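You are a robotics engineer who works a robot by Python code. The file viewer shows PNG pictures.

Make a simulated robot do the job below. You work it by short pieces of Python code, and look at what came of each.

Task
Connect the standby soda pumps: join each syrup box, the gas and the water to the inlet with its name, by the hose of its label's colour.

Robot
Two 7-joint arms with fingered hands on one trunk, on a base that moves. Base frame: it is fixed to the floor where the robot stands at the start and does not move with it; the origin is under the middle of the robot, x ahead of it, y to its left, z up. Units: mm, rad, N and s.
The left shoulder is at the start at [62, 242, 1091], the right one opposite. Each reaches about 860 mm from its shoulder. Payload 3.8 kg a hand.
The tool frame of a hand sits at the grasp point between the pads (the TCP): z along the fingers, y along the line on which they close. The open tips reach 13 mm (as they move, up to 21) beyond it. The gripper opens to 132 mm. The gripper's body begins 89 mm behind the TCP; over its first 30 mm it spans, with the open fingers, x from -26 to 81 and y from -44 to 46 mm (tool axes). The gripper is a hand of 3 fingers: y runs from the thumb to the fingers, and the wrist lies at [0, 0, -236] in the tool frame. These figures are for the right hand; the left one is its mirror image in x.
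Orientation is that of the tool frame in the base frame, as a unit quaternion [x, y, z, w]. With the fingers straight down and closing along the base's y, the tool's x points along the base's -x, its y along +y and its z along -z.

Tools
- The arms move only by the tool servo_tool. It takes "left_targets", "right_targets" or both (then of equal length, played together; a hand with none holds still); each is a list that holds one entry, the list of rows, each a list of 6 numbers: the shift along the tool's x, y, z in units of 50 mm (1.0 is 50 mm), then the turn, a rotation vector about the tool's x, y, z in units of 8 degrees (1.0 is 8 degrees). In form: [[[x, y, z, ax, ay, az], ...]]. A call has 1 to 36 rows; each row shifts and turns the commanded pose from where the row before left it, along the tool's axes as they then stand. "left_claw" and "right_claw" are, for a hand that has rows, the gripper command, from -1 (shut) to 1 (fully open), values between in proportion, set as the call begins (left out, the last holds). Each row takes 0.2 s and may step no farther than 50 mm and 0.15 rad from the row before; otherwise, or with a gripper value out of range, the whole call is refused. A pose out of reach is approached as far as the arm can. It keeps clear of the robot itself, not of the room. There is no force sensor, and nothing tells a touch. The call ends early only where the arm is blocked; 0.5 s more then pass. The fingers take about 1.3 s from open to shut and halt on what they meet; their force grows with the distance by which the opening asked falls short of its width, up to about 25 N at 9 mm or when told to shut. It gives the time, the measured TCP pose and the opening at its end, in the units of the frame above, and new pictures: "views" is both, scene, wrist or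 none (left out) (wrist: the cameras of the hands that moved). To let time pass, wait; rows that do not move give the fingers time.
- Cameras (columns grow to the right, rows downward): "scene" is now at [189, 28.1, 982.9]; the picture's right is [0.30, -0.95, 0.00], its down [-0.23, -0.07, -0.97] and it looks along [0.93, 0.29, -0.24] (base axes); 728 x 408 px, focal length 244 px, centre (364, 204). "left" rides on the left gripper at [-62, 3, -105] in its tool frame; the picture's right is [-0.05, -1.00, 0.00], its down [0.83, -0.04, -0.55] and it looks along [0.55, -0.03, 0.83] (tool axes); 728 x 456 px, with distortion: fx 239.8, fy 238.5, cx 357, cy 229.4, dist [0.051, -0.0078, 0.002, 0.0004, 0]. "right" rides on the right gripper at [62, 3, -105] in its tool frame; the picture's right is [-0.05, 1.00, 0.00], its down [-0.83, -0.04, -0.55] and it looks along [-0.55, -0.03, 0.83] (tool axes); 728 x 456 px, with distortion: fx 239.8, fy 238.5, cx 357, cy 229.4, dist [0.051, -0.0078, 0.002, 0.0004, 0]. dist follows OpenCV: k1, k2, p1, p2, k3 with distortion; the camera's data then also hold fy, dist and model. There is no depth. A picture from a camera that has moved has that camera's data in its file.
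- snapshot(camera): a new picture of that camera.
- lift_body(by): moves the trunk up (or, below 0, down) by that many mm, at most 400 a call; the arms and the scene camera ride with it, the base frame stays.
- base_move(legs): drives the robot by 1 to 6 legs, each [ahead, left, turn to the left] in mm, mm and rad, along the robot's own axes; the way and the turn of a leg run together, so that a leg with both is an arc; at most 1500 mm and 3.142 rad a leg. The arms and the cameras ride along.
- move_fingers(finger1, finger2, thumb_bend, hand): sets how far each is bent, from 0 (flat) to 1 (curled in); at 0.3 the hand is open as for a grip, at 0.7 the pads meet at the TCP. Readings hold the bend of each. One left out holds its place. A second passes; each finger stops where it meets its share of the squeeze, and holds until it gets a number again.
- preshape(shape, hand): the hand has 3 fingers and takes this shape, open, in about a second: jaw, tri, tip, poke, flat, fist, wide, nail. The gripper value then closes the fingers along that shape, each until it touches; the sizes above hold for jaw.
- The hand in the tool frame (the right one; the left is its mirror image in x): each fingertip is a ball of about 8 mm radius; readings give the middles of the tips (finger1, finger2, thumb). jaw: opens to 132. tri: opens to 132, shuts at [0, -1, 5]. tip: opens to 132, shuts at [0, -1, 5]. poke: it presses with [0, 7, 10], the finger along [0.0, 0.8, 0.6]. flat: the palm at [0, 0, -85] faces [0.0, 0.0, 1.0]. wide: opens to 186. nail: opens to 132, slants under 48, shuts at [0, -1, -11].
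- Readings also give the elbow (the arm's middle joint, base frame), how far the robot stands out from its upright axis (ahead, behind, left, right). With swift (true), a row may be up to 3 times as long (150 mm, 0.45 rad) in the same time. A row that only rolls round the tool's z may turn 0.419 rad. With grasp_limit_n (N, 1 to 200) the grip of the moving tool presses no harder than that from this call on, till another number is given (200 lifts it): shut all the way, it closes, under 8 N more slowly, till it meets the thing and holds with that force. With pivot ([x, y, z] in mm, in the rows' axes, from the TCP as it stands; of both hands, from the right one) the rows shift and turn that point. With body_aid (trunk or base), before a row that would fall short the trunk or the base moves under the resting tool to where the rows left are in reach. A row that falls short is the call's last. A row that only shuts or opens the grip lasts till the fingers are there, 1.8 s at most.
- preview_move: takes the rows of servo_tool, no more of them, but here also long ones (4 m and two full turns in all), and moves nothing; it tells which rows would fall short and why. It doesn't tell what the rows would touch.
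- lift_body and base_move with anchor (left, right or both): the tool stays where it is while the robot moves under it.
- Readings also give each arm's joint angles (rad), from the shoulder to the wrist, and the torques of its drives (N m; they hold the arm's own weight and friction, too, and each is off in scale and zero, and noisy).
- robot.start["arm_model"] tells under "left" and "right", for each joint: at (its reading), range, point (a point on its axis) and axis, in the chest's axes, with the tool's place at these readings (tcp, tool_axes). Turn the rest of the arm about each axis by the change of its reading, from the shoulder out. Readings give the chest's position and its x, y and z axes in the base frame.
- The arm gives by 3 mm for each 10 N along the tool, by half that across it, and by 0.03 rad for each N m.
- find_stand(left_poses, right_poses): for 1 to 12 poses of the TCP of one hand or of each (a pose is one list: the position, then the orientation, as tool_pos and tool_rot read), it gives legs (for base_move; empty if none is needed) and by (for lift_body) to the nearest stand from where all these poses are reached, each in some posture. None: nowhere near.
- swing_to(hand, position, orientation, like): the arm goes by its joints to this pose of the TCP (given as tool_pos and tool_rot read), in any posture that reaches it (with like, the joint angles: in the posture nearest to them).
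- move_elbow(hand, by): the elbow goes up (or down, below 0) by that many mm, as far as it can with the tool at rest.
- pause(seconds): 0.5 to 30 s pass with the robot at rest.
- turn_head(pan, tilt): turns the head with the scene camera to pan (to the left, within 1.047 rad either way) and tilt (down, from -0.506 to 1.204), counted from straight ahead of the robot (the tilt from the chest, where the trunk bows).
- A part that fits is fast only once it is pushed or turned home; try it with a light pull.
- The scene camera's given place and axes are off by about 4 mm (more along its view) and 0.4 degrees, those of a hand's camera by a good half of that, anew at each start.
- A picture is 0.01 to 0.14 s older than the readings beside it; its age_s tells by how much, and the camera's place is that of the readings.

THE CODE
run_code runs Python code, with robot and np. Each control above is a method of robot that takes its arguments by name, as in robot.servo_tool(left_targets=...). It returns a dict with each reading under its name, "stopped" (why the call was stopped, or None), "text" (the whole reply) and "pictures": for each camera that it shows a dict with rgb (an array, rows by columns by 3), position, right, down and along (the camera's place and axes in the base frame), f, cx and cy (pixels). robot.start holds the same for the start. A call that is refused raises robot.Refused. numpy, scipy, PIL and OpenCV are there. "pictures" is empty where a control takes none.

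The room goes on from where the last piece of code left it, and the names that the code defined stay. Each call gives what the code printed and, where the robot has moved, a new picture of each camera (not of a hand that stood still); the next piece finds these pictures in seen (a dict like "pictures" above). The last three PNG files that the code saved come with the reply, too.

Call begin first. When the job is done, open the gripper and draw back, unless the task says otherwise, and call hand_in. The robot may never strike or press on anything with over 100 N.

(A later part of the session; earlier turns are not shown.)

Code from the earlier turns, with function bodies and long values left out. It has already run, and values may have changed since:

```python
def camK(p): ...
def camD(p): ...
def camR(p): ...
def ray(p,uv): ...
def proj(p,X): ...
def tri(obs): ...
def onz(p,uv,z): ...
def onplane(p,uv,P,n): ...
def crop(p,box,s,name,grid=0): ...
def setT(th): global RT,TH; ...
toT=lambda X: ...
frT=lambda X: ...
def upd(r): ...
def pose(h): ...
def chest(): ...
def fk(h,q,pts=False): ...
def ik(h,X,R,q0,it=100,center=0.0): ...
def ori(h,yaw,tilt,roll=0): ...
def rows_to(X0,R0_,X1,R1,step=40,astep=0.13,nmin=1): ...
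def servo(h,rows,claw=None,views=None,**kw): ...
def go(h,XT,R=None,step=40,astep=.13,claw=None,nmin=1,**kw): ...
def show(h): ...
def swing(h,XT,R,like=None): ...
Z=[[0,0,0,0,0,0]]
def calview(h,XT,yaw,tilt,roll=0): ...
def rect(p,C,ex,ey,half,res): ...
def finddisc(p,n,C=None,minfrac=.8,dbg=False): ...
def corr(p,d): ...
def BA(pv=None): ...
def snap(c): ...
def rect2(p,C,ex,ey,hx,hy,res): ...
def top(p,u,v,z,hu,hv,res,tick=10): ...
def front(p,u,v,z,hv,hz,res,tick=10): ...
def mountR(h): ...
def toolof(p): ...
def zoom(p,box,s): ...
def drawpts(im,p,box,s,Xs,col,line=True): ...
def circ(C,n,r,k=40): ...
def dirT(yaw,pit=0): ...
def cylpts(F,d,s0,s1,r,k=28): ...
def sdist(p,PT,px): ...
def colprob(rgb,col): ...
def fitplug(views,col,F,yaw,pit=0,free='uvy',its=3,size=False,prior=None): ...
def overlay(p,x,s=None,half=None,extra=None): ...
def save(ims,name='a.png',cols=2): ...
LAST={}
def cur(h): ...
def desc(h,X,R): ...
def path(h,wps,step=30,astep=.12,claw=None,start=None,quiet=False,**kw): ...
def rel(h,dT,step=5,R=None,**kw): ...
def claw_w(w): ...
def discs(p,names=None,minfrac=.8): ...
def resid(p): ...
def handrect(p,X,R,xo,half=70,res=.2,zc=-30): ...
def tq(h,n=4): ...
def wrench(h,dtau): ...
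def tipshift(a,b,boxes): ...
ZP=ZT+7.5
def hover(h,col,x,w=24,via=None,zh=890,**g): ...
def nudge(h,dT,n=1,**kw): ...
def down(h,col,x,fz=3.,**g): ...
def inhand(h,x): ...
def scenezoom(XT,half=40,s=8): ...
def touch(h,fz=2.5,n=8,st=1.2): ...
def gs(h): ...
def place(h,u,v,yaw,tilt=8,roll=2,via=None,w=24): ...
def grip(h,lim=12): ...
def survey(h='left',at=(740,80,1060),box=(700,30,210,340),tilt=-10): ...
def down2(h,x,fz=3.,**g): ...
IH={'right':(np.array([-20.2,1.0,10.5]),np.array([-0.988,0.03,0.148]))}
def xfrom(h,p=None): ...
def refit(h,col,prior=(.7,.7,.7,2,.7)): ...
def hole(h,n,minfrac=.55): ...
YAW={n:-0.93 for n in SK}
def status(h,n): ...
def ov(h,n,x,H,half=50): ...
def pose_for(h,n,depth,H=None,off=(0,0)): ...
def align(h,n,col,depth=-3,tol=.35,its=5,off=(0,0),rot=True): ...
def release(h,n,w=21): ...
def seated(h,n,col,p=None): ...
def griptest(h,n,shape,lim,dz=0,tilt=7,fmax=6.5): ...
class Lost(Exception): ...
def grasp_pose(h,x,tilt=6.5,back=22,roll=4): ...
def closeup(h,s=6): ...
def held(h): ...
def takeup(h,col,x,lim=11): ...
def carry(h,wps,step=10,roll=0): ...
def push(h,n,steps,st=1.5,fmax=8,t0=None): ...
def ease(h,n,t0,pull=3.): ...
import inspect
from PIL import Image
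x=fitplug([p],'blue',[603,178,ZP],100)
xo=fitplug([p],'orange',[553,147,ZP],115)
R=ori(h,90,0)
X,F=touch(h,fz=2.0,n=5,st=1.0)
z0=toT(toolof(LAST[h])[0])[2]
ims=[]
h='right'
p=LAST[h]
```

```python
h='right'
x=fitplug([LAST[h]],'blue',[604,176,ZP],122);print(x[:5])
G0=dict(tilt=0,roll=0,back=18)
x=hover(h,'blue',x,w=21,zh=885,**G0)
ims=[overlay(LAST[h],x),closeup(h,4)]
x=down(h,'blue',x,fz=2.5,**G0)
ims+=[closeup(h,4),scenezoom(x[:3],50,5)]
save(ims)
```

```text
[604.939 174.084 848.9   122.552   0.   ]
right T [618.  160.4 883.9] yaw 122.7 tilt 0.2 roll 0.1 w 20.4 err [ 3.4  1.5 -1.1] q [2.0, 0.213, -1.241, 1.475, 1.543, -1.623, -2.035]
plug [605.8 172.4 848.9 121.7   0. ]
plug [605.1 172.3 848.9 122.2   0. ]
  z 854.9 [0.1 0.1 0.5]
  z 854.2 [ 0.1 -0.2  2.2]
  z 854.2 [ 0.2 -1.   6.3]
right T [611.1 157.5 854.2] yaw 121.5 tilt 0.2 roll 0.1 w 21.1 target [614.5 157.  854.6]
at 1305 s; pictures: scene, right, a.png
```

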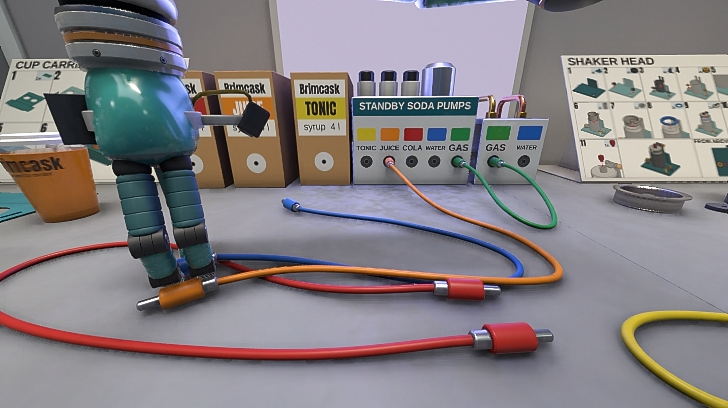

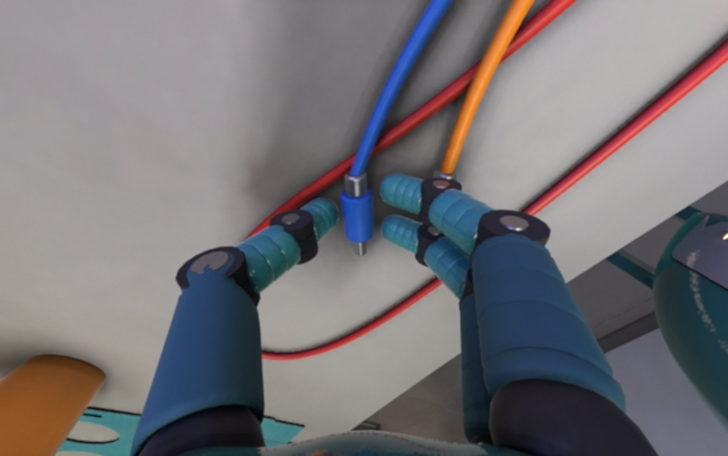

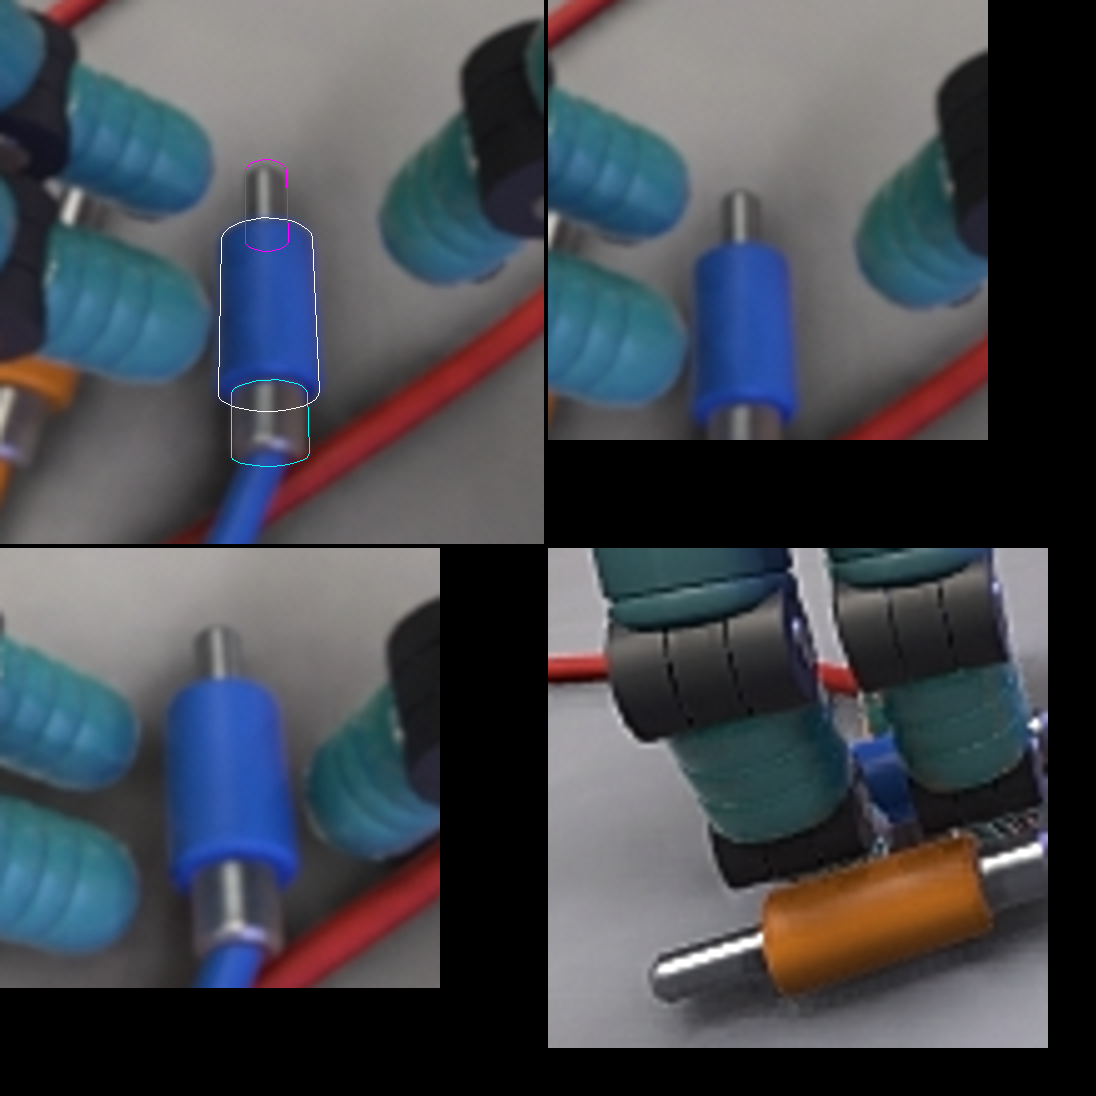

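```python
h='right'
nudge(h,[1.2,0.7,1.3])
print(grip(h,10))
save([closeup(h,5),scenezoom(toT(toolof(LAST[h])[0]),50,5)])
```

```text
grip ('w 10.8', array([ 14.3,  12.2, -15.9]), array([4.7, 4.9, 4.1]), [0.67, 0.67, 0.66]) -> ('w 10.7', array([ 13.7,  12.2, -15.9]), array([5.7, 4.9, 4.1]), [0.66, 0.67, 0.66])
True
at 1311 s; pictures: scene, right, a.png
```

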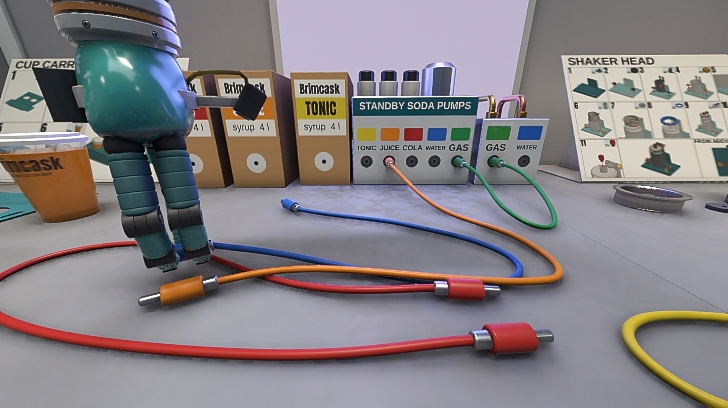

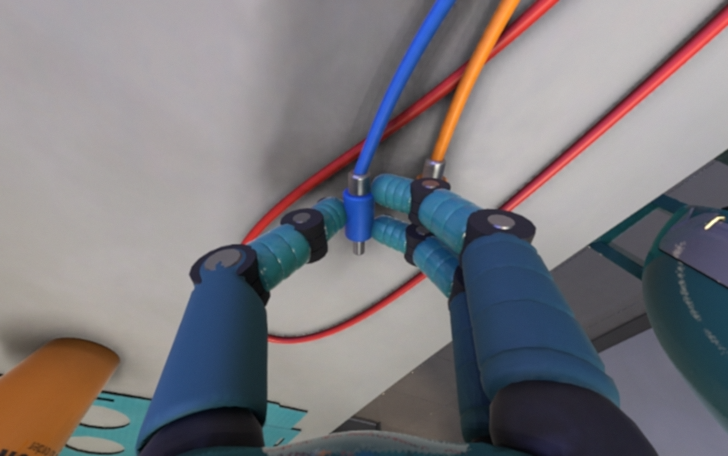

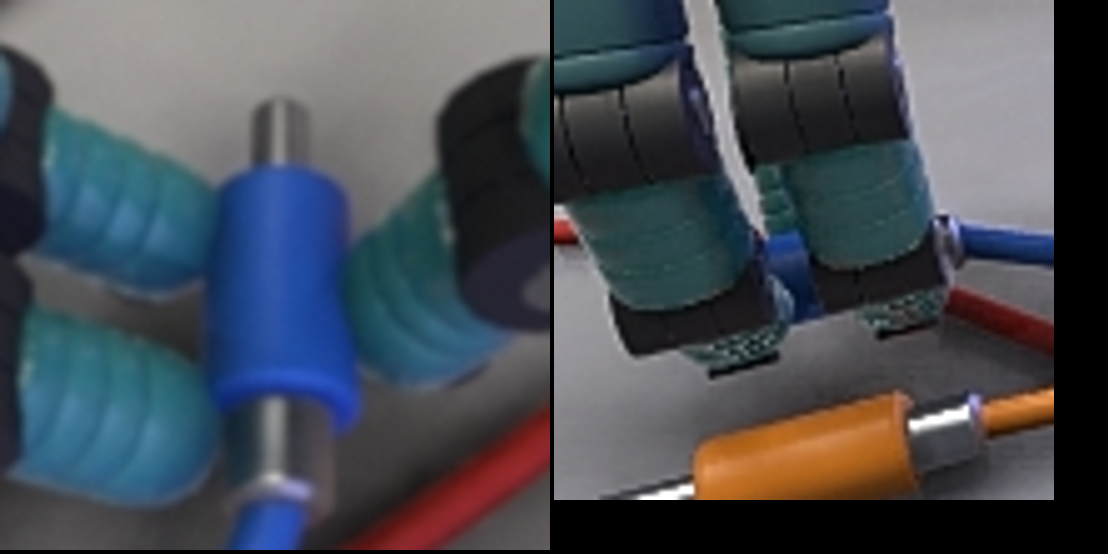

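```python
h='right'
try:
    ims=carry(h,[([630,155,872],115,0,0),([660,148,872],105,0,0),([685,140,866],95,0,0),([697,132,862],85,0,0)],step=6)
    save(ims,cols=4)
except Lost: print('lost')
```

```text
right T [630.9 153.4 871.7] yaw 115.2 tilt -0.0 roll -0.2 w 10.8 [ 13.2  12.2 -15.9]
right T [661.  149.1 872. ] yaw 105.0 tilt -0.3 roll 0.2 w 10.8 [ 13.2  12.2 -15.9]
right T [683.3 140.8 865.3] yaw 95.1 tilt 0.1 roll 0.1 w 10.8 [ 13.2  12.2 -15.9]
right T [697.8 130.7 861. ] yaw 85.1 tilt 0.1 roll 0.1 w 10.8 [ 13.2  12.2 -15.9]
at 1318 s; pictures: scene, right, a.png
```

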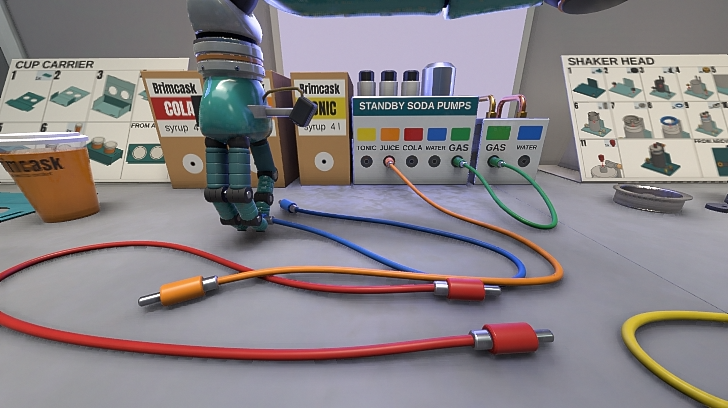

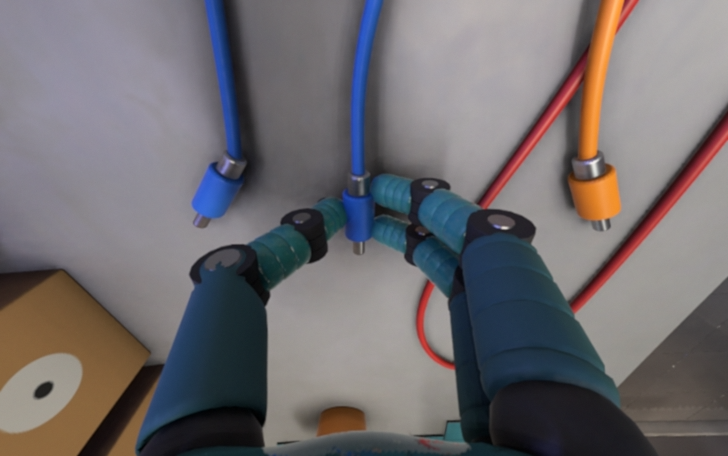

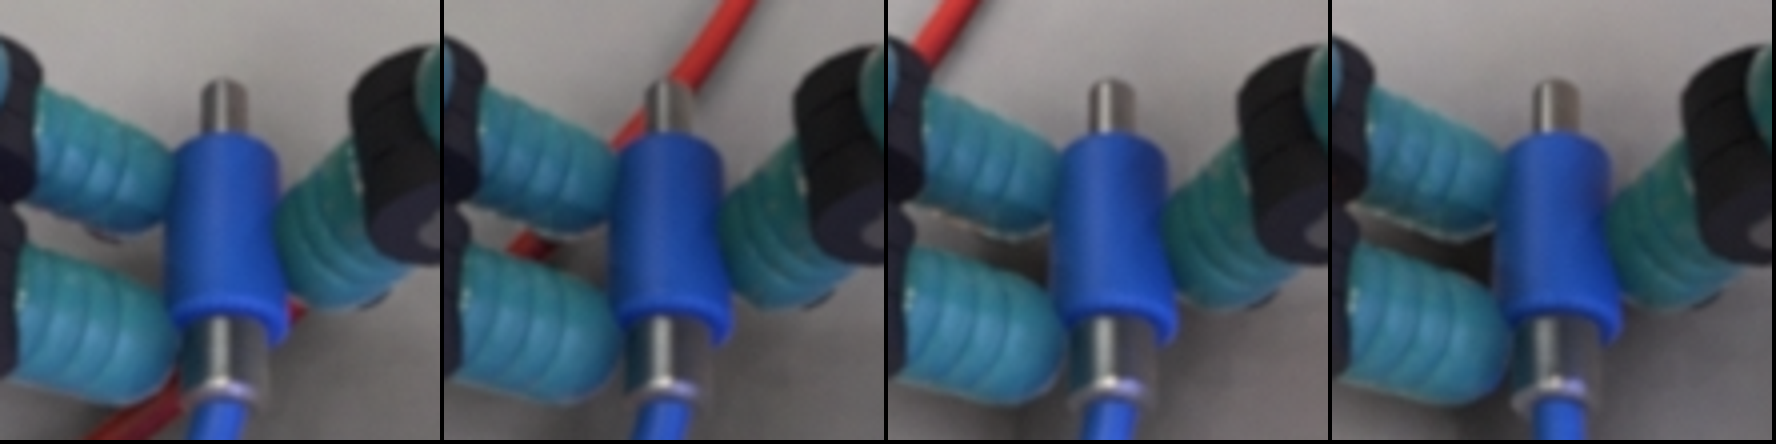

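```python
h='right'
R=ori(h,78,0,0)
path(h,[([694,130,856],R,3)],astep=.05)
servo(h,Z*3,claw=claw_w(26));upd(robot.pause(seconds=.5))
rel(h,[0,0,45],step=8,quiet=True)
path(h,[([680,-20,1050],ori(h,30,-10))],claw=1)
save([top(LAST[h],700,-60,ZP,220,330,.42,50)])
```

```text
right T [693.6 129.3 856.1] yaw 78.1 tilt -0.1 roll -0.3 w 10.8 err [-0.4 -0.7  0.1] q [1.958, 0.271, -1.283, 1.307, 1.511, -1.574, -1.489]
right T [ 678.8  -23.4 1053.1] yaw 30.1 tilt -9.9 roll 0.2 w 131.7 err [-1.2 -3.4  3.1] q [2.306, 0.74, -1.337, 1.496, 2.073, -1.815, -0.784]
at 1326 s; pictures: scene, right, a.png
```

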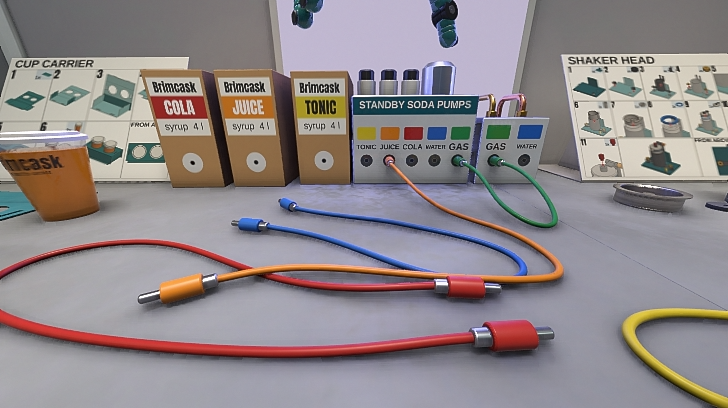

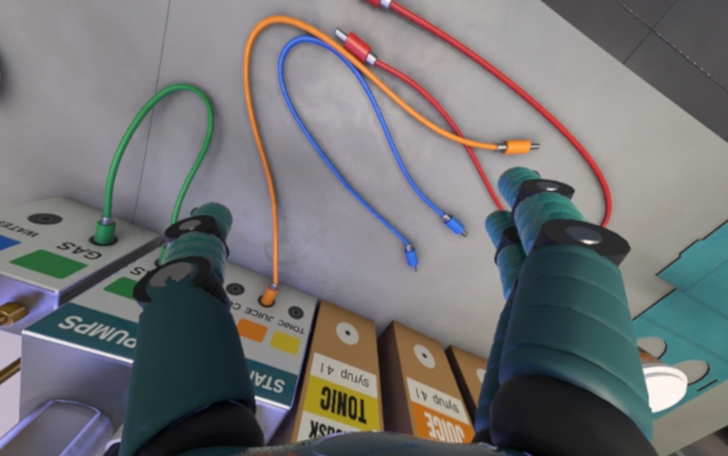

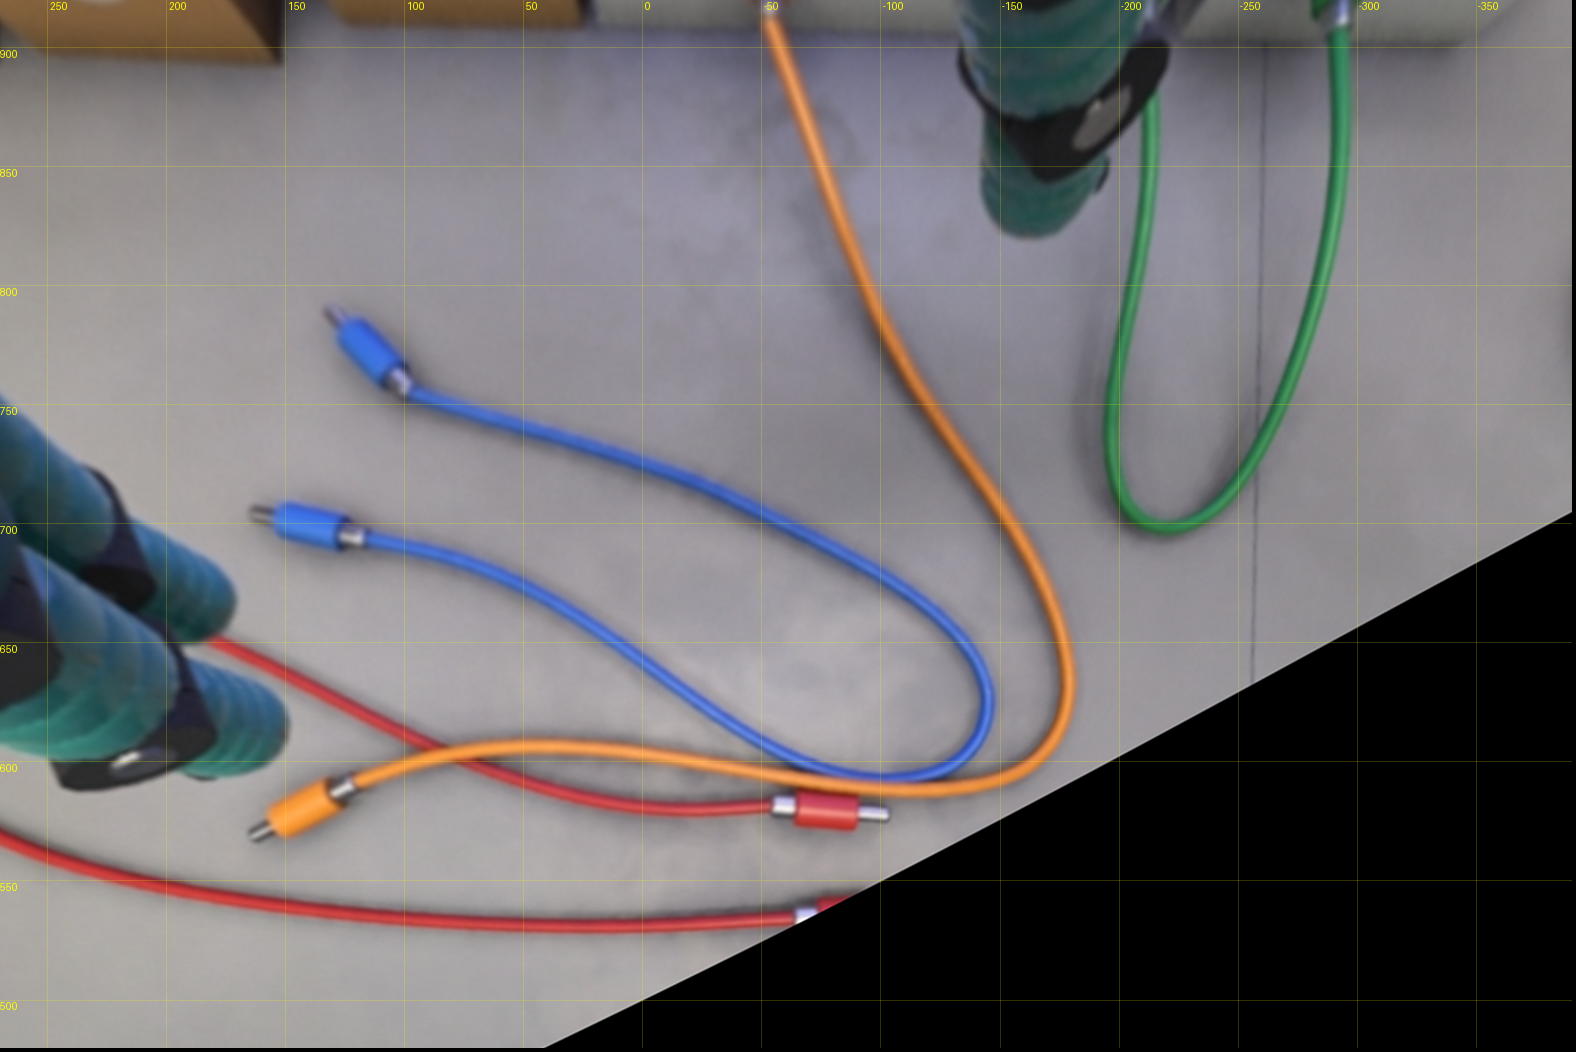

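```python
h='right'
x=fitplug([LAST[h]],'blue',[781,123,ZP],45);print(x[:5])
upd(robot.preshape(shape='nail',hand=h))
x=hover(h,'blue',x,w=24,zh=875)
ims=[overlay(LAST[h],x),closeup(h,4)]
x=down(h,'blue',x)
ims+=[closeup(h,4),scenezoom(x[:3],50,5)]
save(ims)
```

```text
[781.896 122.824 848.9    43.191   0.   ]
right T [769.8 112.4 873.6] yaw 42.5 tilt 6.2 roll 3.8 w 23.4 err [ 3.5  3.1 -1.4] q [2.065, 0.38, -1.445, 1.168, 1.712, -1.346, -1.103]
plug [780.8 123.2 848.9  42.8   0. ]
plug [780.8 124.3 848.9  43.6   0. ]
  z 838.6 [-0.3 -0.2  0.3]
  z 838.2 [ 0.2 -0.5  3.8]
right T [763.1 109.  838.2] yaw 42.1 tilt 6.5 roll 4.1 w 24.1 target [765.1 110.9 838.1]
at 1341 s; pictures: scene, right, a.png
```

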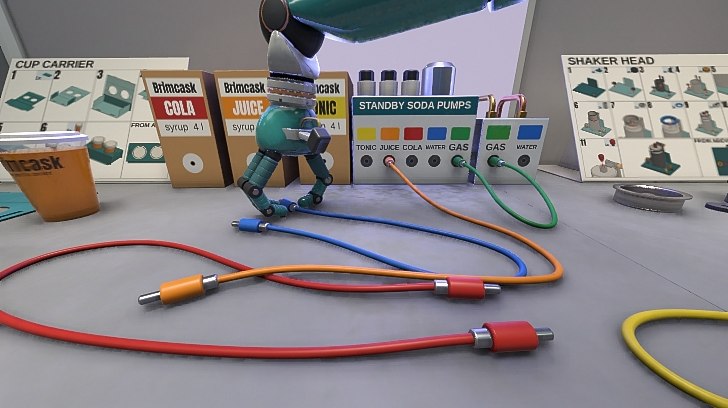

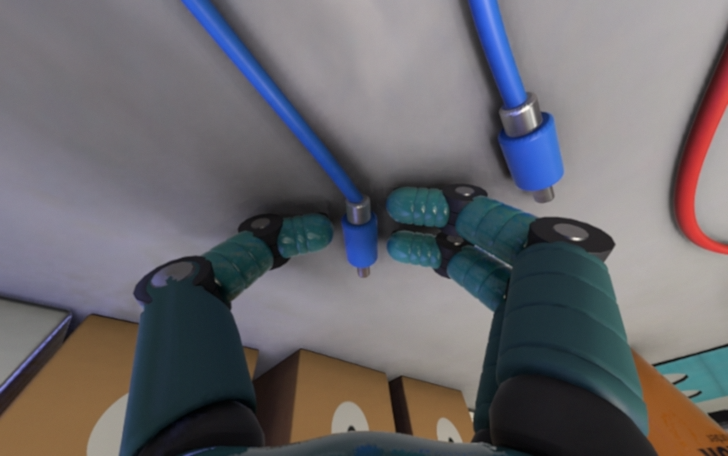

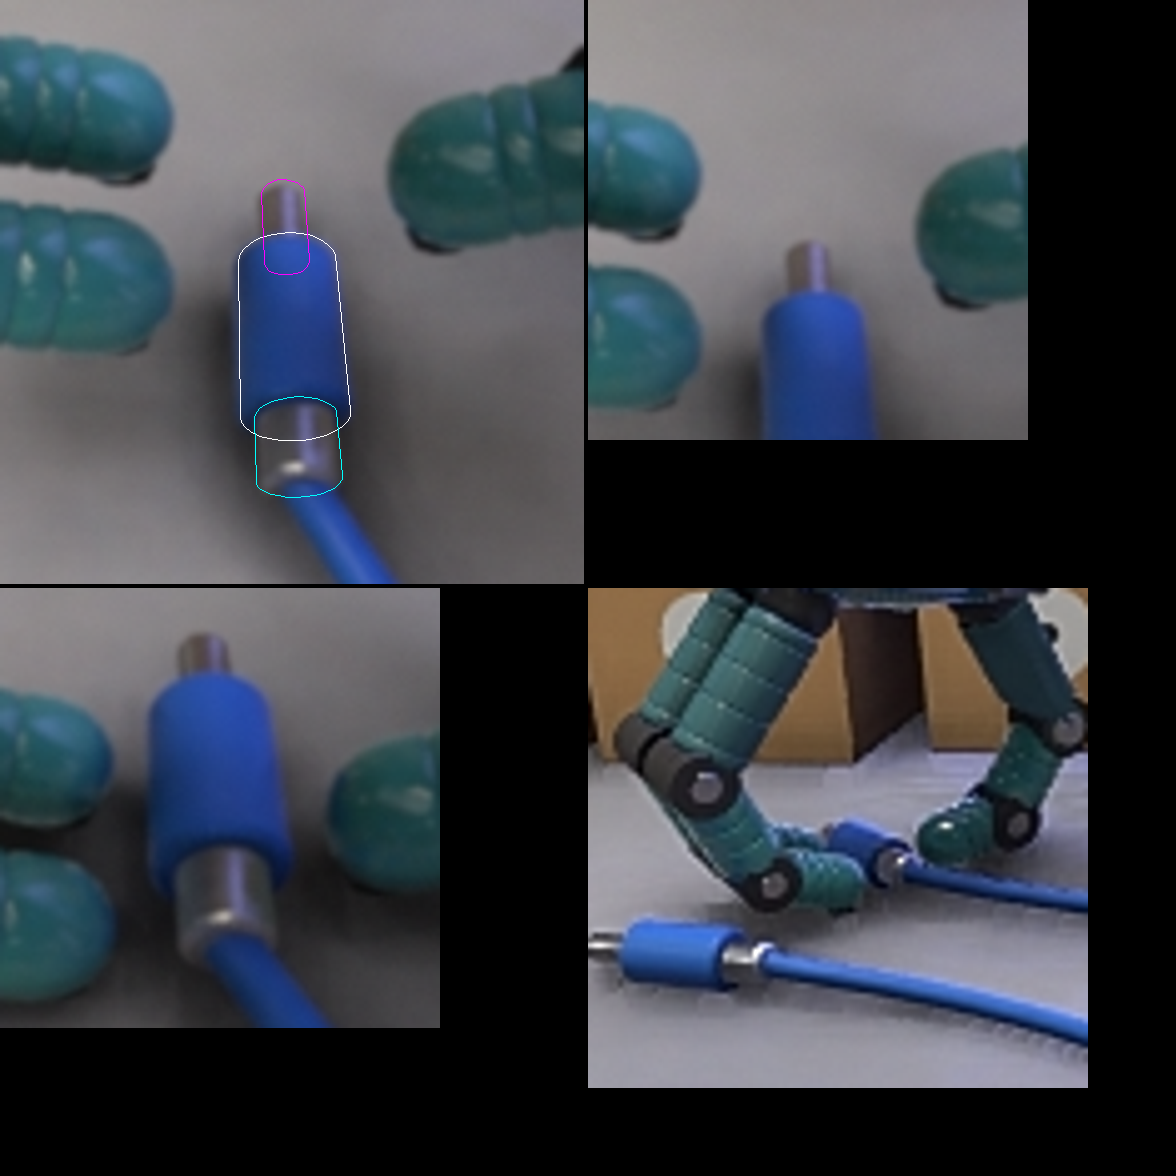

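```python
def fixup(h,x,tol=1.2,**g):
    X,R=grasp_pose(h,x,**g)
    for i in range(3):
        e=X-toT(toolof(LAST[h])[0]);e[2]=0
        if np.linalg.norm(e)<tol:break
        if i==0:nudge(h,[0,0,2.2])
        nudge(h,e*.8)
    else:i=3
    if i>0:print(touch(h,fz=2.5,n=5,st=1.2))
    print(desc(h,*toolof(LAST[h])),'target',X.round(1))
h='right'
fixup(h,x)
ims=[closeup(h,4)]
try:
    x=takeup(h,'blue',x);ims+=[overlay(LAST[h],x)]
except Lost: print('lost')
save(ims)
```

```text
(array([765.191, 110.528, 838.593]), array([-0.04 , -0.517,  4.33 ]))
right T [765.2 110.5 838.6] yaw 42.1 tilt 6.5 roll 3.9 w 24.2 target [765.1 110.9 838.1]
grip ('w 10.4', array([ 11.4,  12.4, -15.2]), array([-12.4, -10.9, -13.2]), [0.73, 0.73, 0.56]) -> ('w 10.2', array([ 11.3,  12.4, -15.2]), array([-11.2, -10.9, -13.2]), [0.73, 0.73, 0.56])
in hand [-17.7  -2.1 -11.2] [-0.988 -0.061  0.143]
at 1355 s; pictures: scene, right, a.png
```

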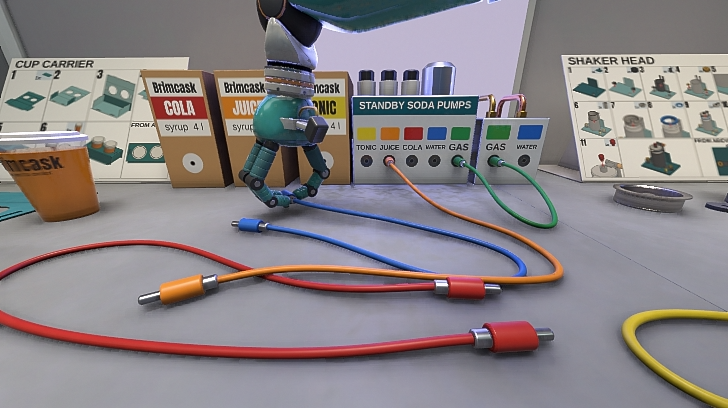

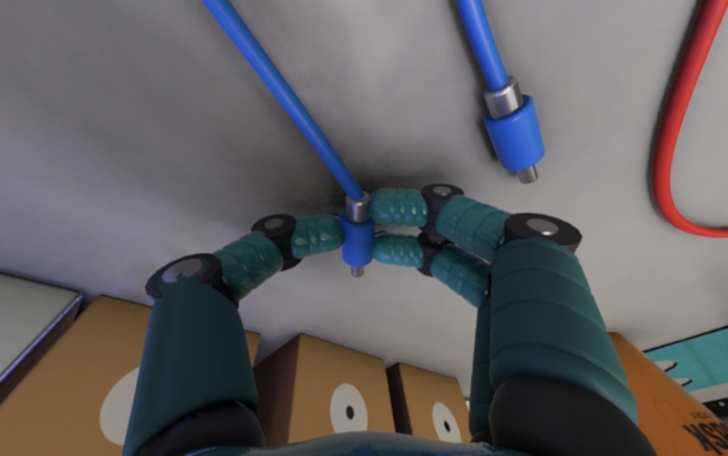

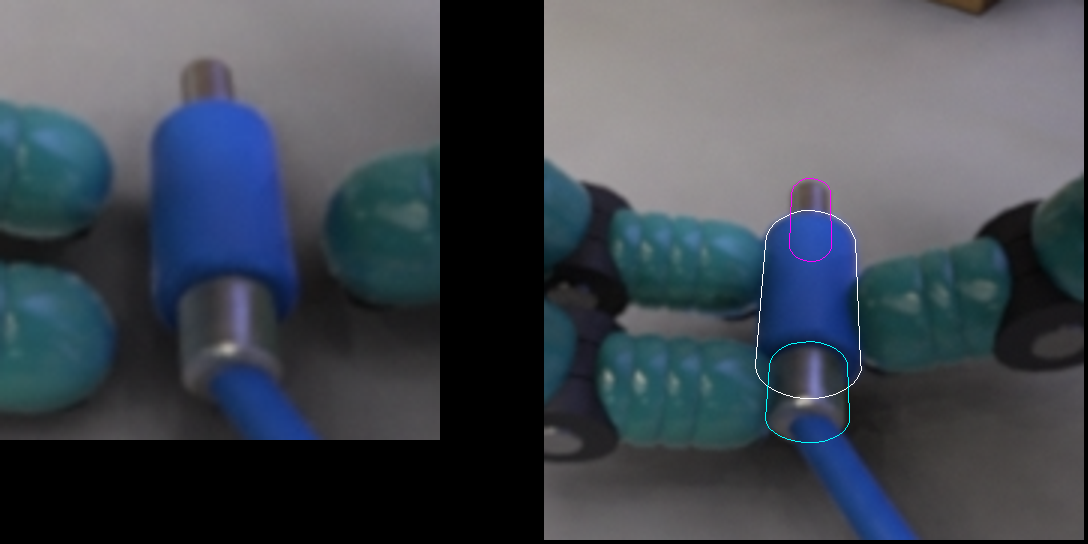

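```python
h='right';n='water'
try:
    ims=carry(h,[([775,70,885],40,6.5,2),([795,-40,905],30),([812,-140,915],15),([822,-240,915],5),([828,-320,905],0),([846,-320,884],2)],step=14)
    x=refit(h,'blue');x,H,ax,lat=status(h,n)
    save([ov(h,n,x,H)])
except Lost: print('lost')
```

```text
right T [771.6  68.2 885.4] yaw 39.8 tilt 6.7 roll 1.8 w 10.2 [ 11.3  12.4 -15.2]
right T [797.6 -40.4 904.4] yaw 30.2 tilt 6.2 roll 0.1 w 9.5 [ 11.3  11.9 -15.2]
right T [ 814.8 -138.5  917.3] yaw 15.0 tilt 6.9 roll -0.1 w 9.5 [ 11.3  11.9 -15.2]
right T [ 819.9 -240.3  914. ] yaw 4.8 tilt 6.5 roll 0.2 w 9.1 [ 11.3  11.2 -16.2]
right T [ 826.9 -318.8  902.9] yaw 0.2 tilt 6.4 roll -0.1 w 9.1 [ 11.3  11.2 -16.2]
right T [ 844.5 -320.9  884.9] yaw 1.7 tilt 6.5 roll -0.1 w 9.1 [ 11.3  11.2 -16.2]
in hand [-15.9  -2.  -12. ] [-0.968 -0.068  0.24 ]
water depth -31.9  dv -4.0 dz 6.7  yaw -1.3 pitch -7.4  hole-SK [-0.   0.6 -1.4]
at 1368 s; pictures: scene, right, a.png
```

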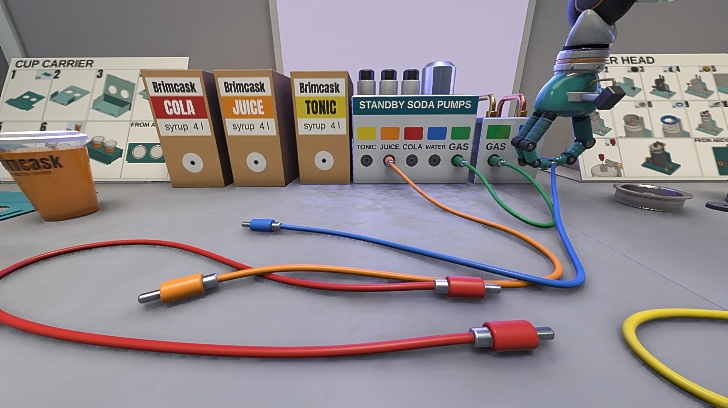

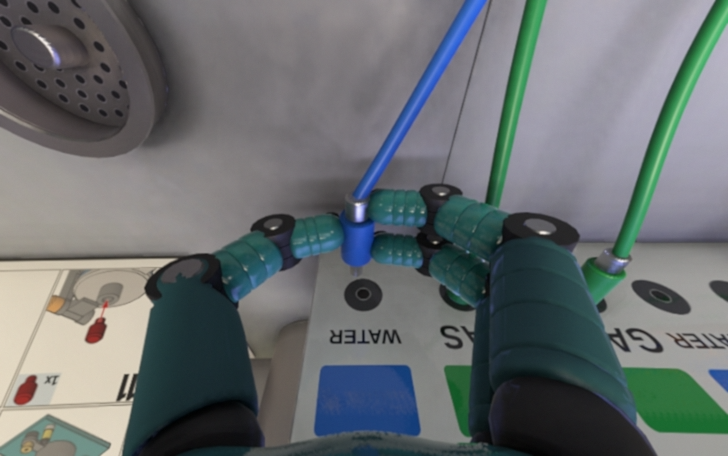

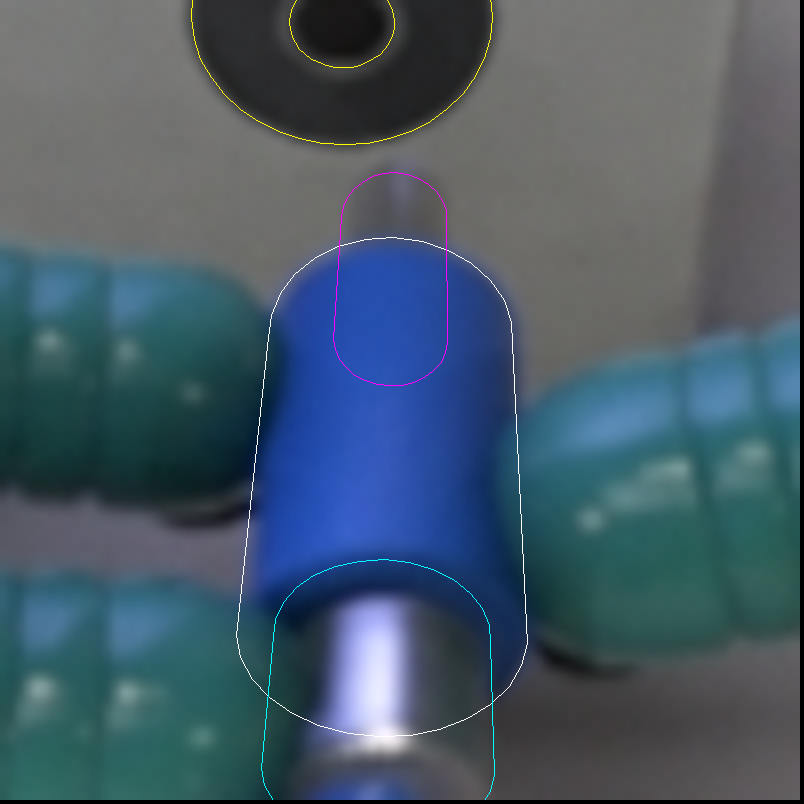

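```python
h='right';p=LAST[h]
cp,teal=colprob(p['rgb'],'blue')
box=(322,190,392,290)
a=np.array(zoom(p,box,8))[::-1,::-1]
m=np.stack([cp*255,cp*255,cp*255],-1);m[teal]=m[teal]*[.3,1,.3]+[0,60,0]
m=np.array(Image.fromarray(np.clip(m,0,255).astype(np.uint8)).crop(box).resize((560,800),Image.NEAREST))[::-1,::-1]
def xin(h,F,d):
    X,R=toolof(LAST[h]);Fw=toT(X+R@np.array(F));dw=toT(R@np.array(d));dw/=np.linalg.norm(dw)
    return np.r_[Fw,np.degrees(np.arctan2(dw[1],dw[0])),np.degrees(np.arcsin(dw[2]))]
x0=xin(h,[-20,-1.5,-8.3],[-.993,-.03,.113])
x1=fitplug([p],'blue',x0[:3],x0[3],x0[4],free='uvy',size=True);print(x1,inhand(h,x1))
x2=fitplug([p],'blue',x0[:3],x0[3],x0[4],free='uvy');print(x2,inhand(h,x2))
save([a,m,overlay(p,x2,half=50,s=8)],cols=3)
row=p['rgb'][250,335:380].astype(int);print(row.T);print(cp[250,335:380].round(2))
```

```text
[ 862.737 -322.295  895.381   -1.52    -0.009    8.122  114.431] (array([-19.219,  -1.995,  -8.388]), array([-0.992, -0.056,  0.113]))
[ 863.584 -322.639  895.381   -3.031   -0.009    7.5     26.   ] (array([-20.05 ,  -2.363,  -8.293]), array([-0.99 , -0.082,  0.113]))
[[ 94  95  97  99  97  85  60  43  35  33  31  32  33  33  34  35  36  37  38  40  41  42  43  41  42  42  41  39  38  36  34  32  28  25  22  14  13  18  25
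   27  26  25  23  25  26]
 [103 100  99 100  99  89  69  56  52  54  55  58  61  63  66  69  72  75  76  79  80  82  84  83  84  83  82  80  79  76  73  70  66  62  58  47  44  48  55
   59  60  62  63  64  66]
 [106 101  99 101 104 103  93  91  96 104 110 119 127 134 140 147 154 161 166 171 174 177 180 179 182 182 181 179 177 173 168 163 155 144 125  94  71  63  65
   67  67  67  66  68  69]]
[0.   0.   0.   0.   0.   0.   0.41 0.83 1.   1.   1.   1.   1.   1.   1.   1.   1.   1.   1.   1.   1.   1.   1.   1.   1.   1.   1.   1.   1.   1.   1.
 1.   1.   1.   1.   1.   0.8  0.33 0.05 0.   0.   0.   0.   0.   0.  ]
at 1368 s; pictures: a.png
```

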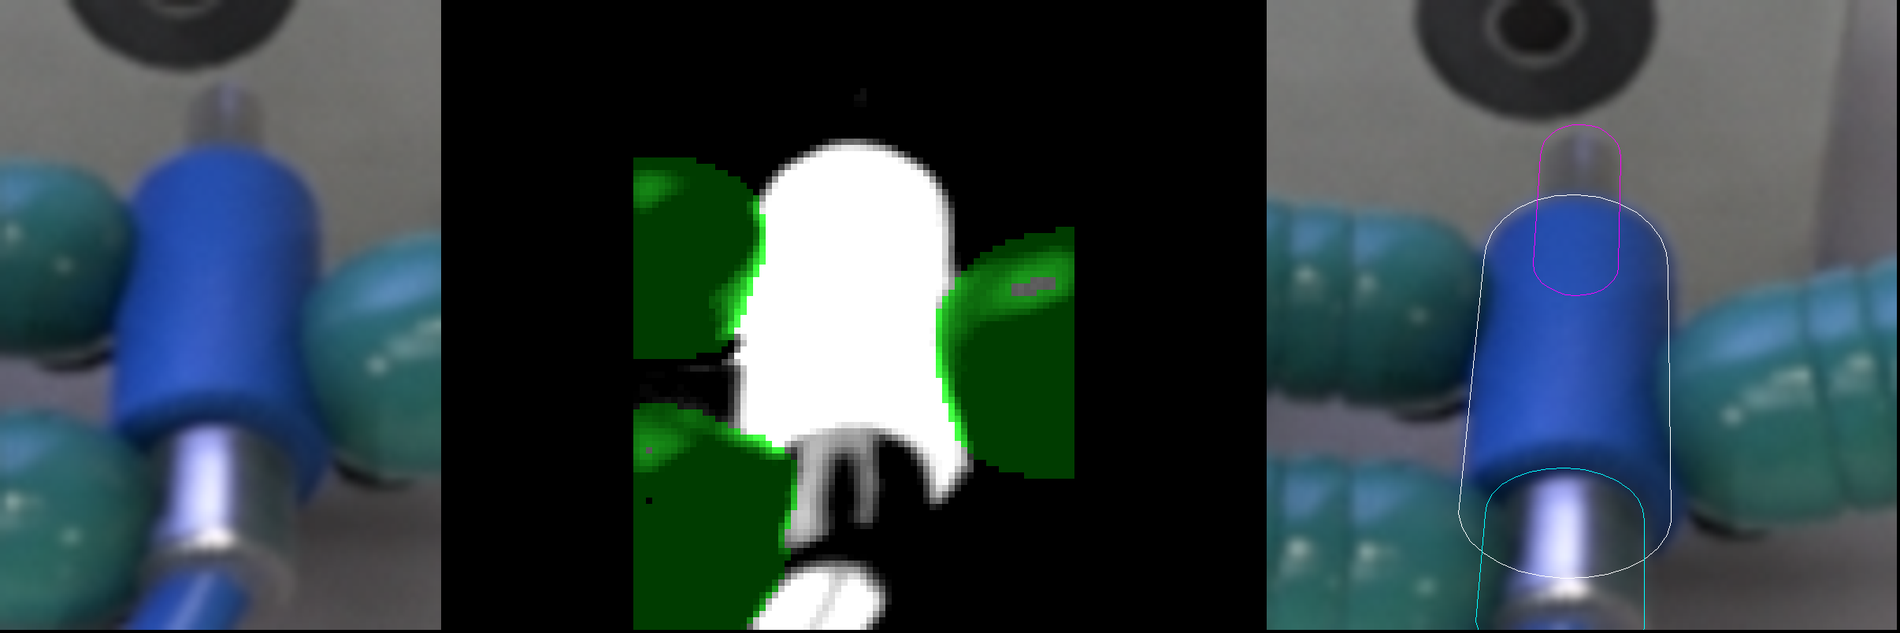

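```python
src=inspect.getsource(colprob).replace("/m/.33,","/m/.44,");exec(src)
def align2(h,n,depth=-3,tol=.35,its=5,off=(0,0),rot=True):
    x,H,ax,lat=status(h,n)
    if rot:
        X,R=pose_for(h,n,min(depth-3,-6),H,off);path(h,[(X,R,4)],astep=.04,start=toolof(LAST[h]),quiet=True)
    for i in range(its):
        x,H,ax,lat=status(h,n);e=np.array([0,off[0],off[1]])-lat
        if np.abs(e[1:]).max()<tol and abs(ax-depth)<1.2:break
        nudge(h,(dirT(YAW[n])*(depth-ax)+e)*.85,max(1,int(abs(depth-ax)/3)))
    else:x,H,ax,lat=status(h,n)
    return x,H,ax,lat
h='right';n='water';p=LAST[h]
x0=xin(h,[-20.3,-1.8,-7.8],[-.993,-.03,.113])
x2=fitplug([p],'blue',x0[:3],x0[3],x0[4],free='uv');print(inhand(h,x2))
x3=fitplug([p],'blue',x0[:3],x0[3],x0[4],free='uvzyp',prior=(.7,.7,.7,2,.7));print(inhand(h,x3))
IH[h]=inhand(h,x2)
x,H,ax,lat=align2(h,n,depth=-4)
save([ov(h,n,x,H),np.array(zoom(LAST[h],(322,200,392,300),8))[::-1,::-1]])
```

```text
(array([-20.315,  -1.671,  -7.799]), array([-0.993, -0.03 ,  0.113]))
(array([-18.469,  -2.111,  -9.419]), array([-0.983, -0.073,  0.17 ]))
water depth -27.0  dv -2.8 dz 4.8  yaw 0.9 pitch -0.0  hole-SK [-0.   0.6 -1.4]
water depth -5.8  dv 0.5 dz 0.9  yaw 0.3 pitch -0.2  hole-SK [-0.  -0.  -0.6]
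water depth -3.7  dv -0.5 dz -0.4  yaw 0.3 pitch -0.2  hole-SK [-0.   0.2 -0.7]
water depth -4.5  dv 0.6 dz 0.3  yaw 0.4 pitch -0.2  hole-SK [-0.   1.3 -1. ]
water depth -3.2  dv -0.4 dz -0.2  yaw 0.4 pitch -0.1  hole-SK [-0. -0. -2.]
water depth -4.4  dv -0.4 dz -0.1  yaw 0.4 pitch -0.1  hole-SK [-0.  -0.5 -1.5]
water depth -4.1  dv 0.5 dz 0.5  yaw 0.4 pitch -0.2  hole-SK [-0.   1.5 -0.9]
at 1375 s; pictures: scene, right, a.png
```

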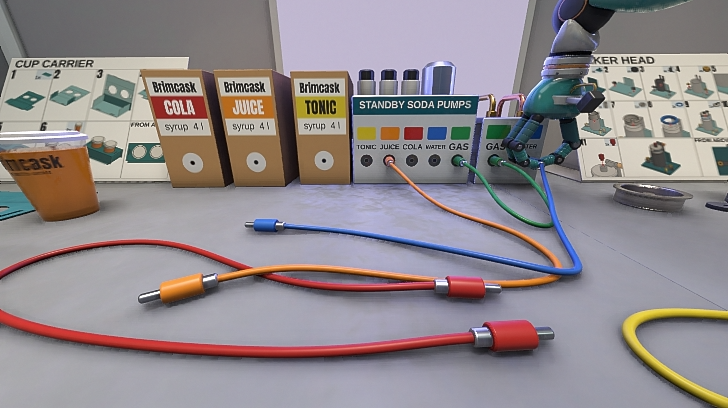

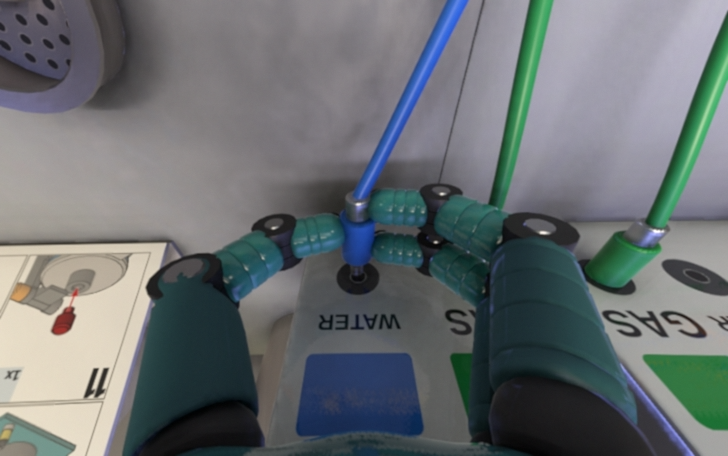

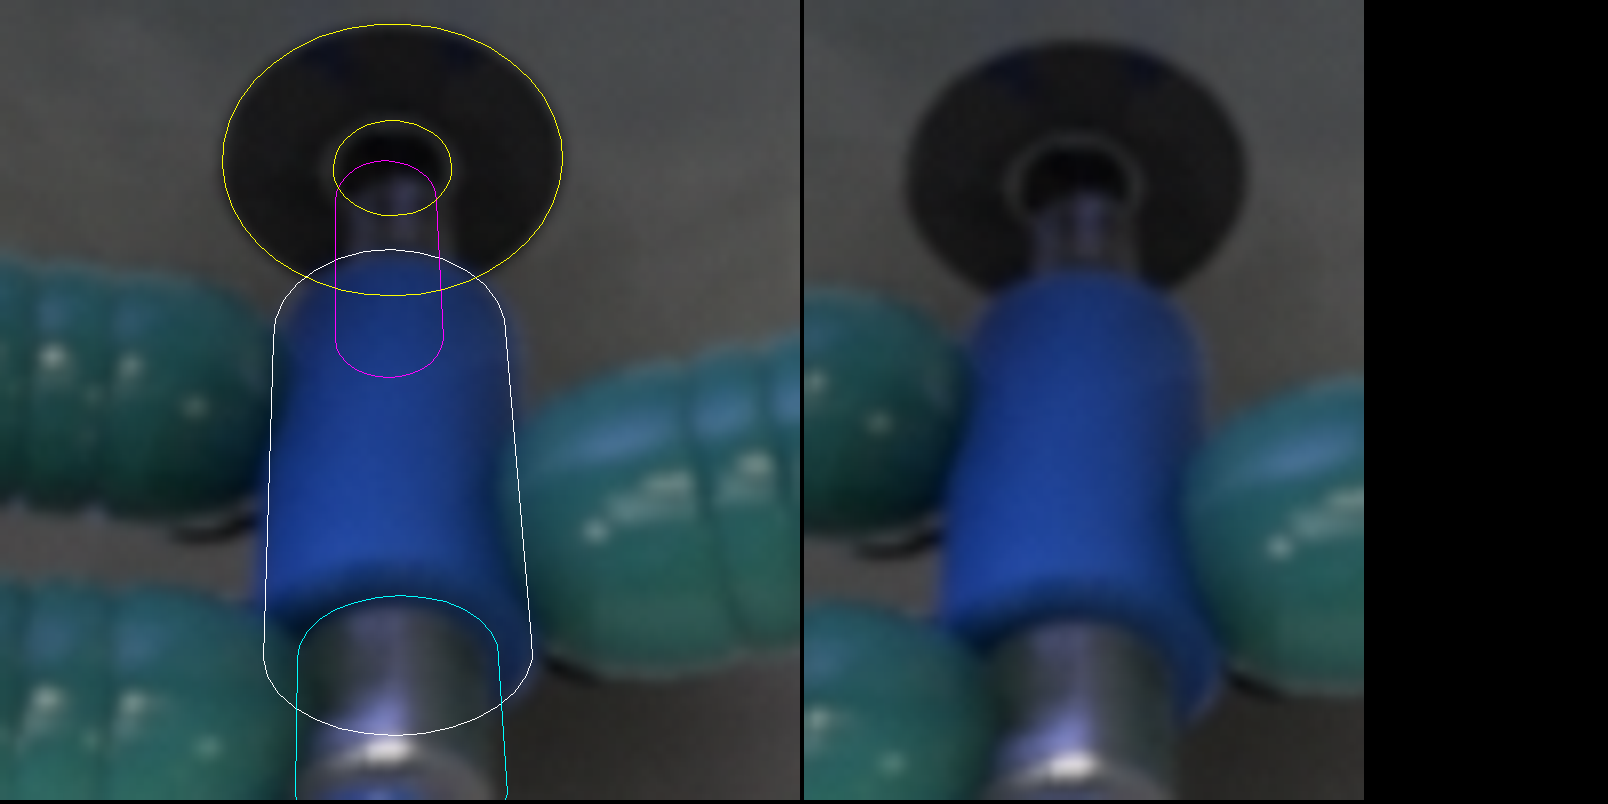

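```python
h='right';n='water'
servo(h,Z*2,claw=-1,grasp_limit_n=15);upd(robot.pause(seconds=.5));cur(h)
ims,t0=push(h,n,9,st=1.2,fmax=4.5)
save(ims,cols=5)
```

```text
e [-3.3  1.5 -1.3] F [-0.2  0.1  0.1] [ 11.3  11.5 -15.5]
  e [-0.7 -1.2  0. ] F [ 0.3  0.1 -0.2] [ 11.3  11.5 -15.5]
  e [ 0.8  0.8 -1. ] F [-0.4  0.1 -0.1] [ 11.3  11.5 -15.5]
  e [ 0.8  0.4 -1.1] F [ 0.2  0.5 -0.7] [  9.7  11.5 -15.5]
  e [ 1.8  0.3 -0.9] F [-2.2  1.5 -0.2] [  9.7  12.1 -15.5]
  e [ 2.8 -0.7  0. ] F [-1.2  1.7 -0.2] [  9.7  12.1 -15.5]
  e [ 3.  -0.5 -0.1] F [-2.5  1.5  0.2] [  9.7  12.1 -15.5]
  e [ 3.4  0.4 -0.3] F [-4.1  1.7 -0.2] [  9.7  12.1 -15.5]
  e [ 6.3 -0.4 -0.2] F [-4.7  2.  -0.2] [  9.7  12.1 -15.5]
at 1396 s; pictures: scene, right, a.png
```

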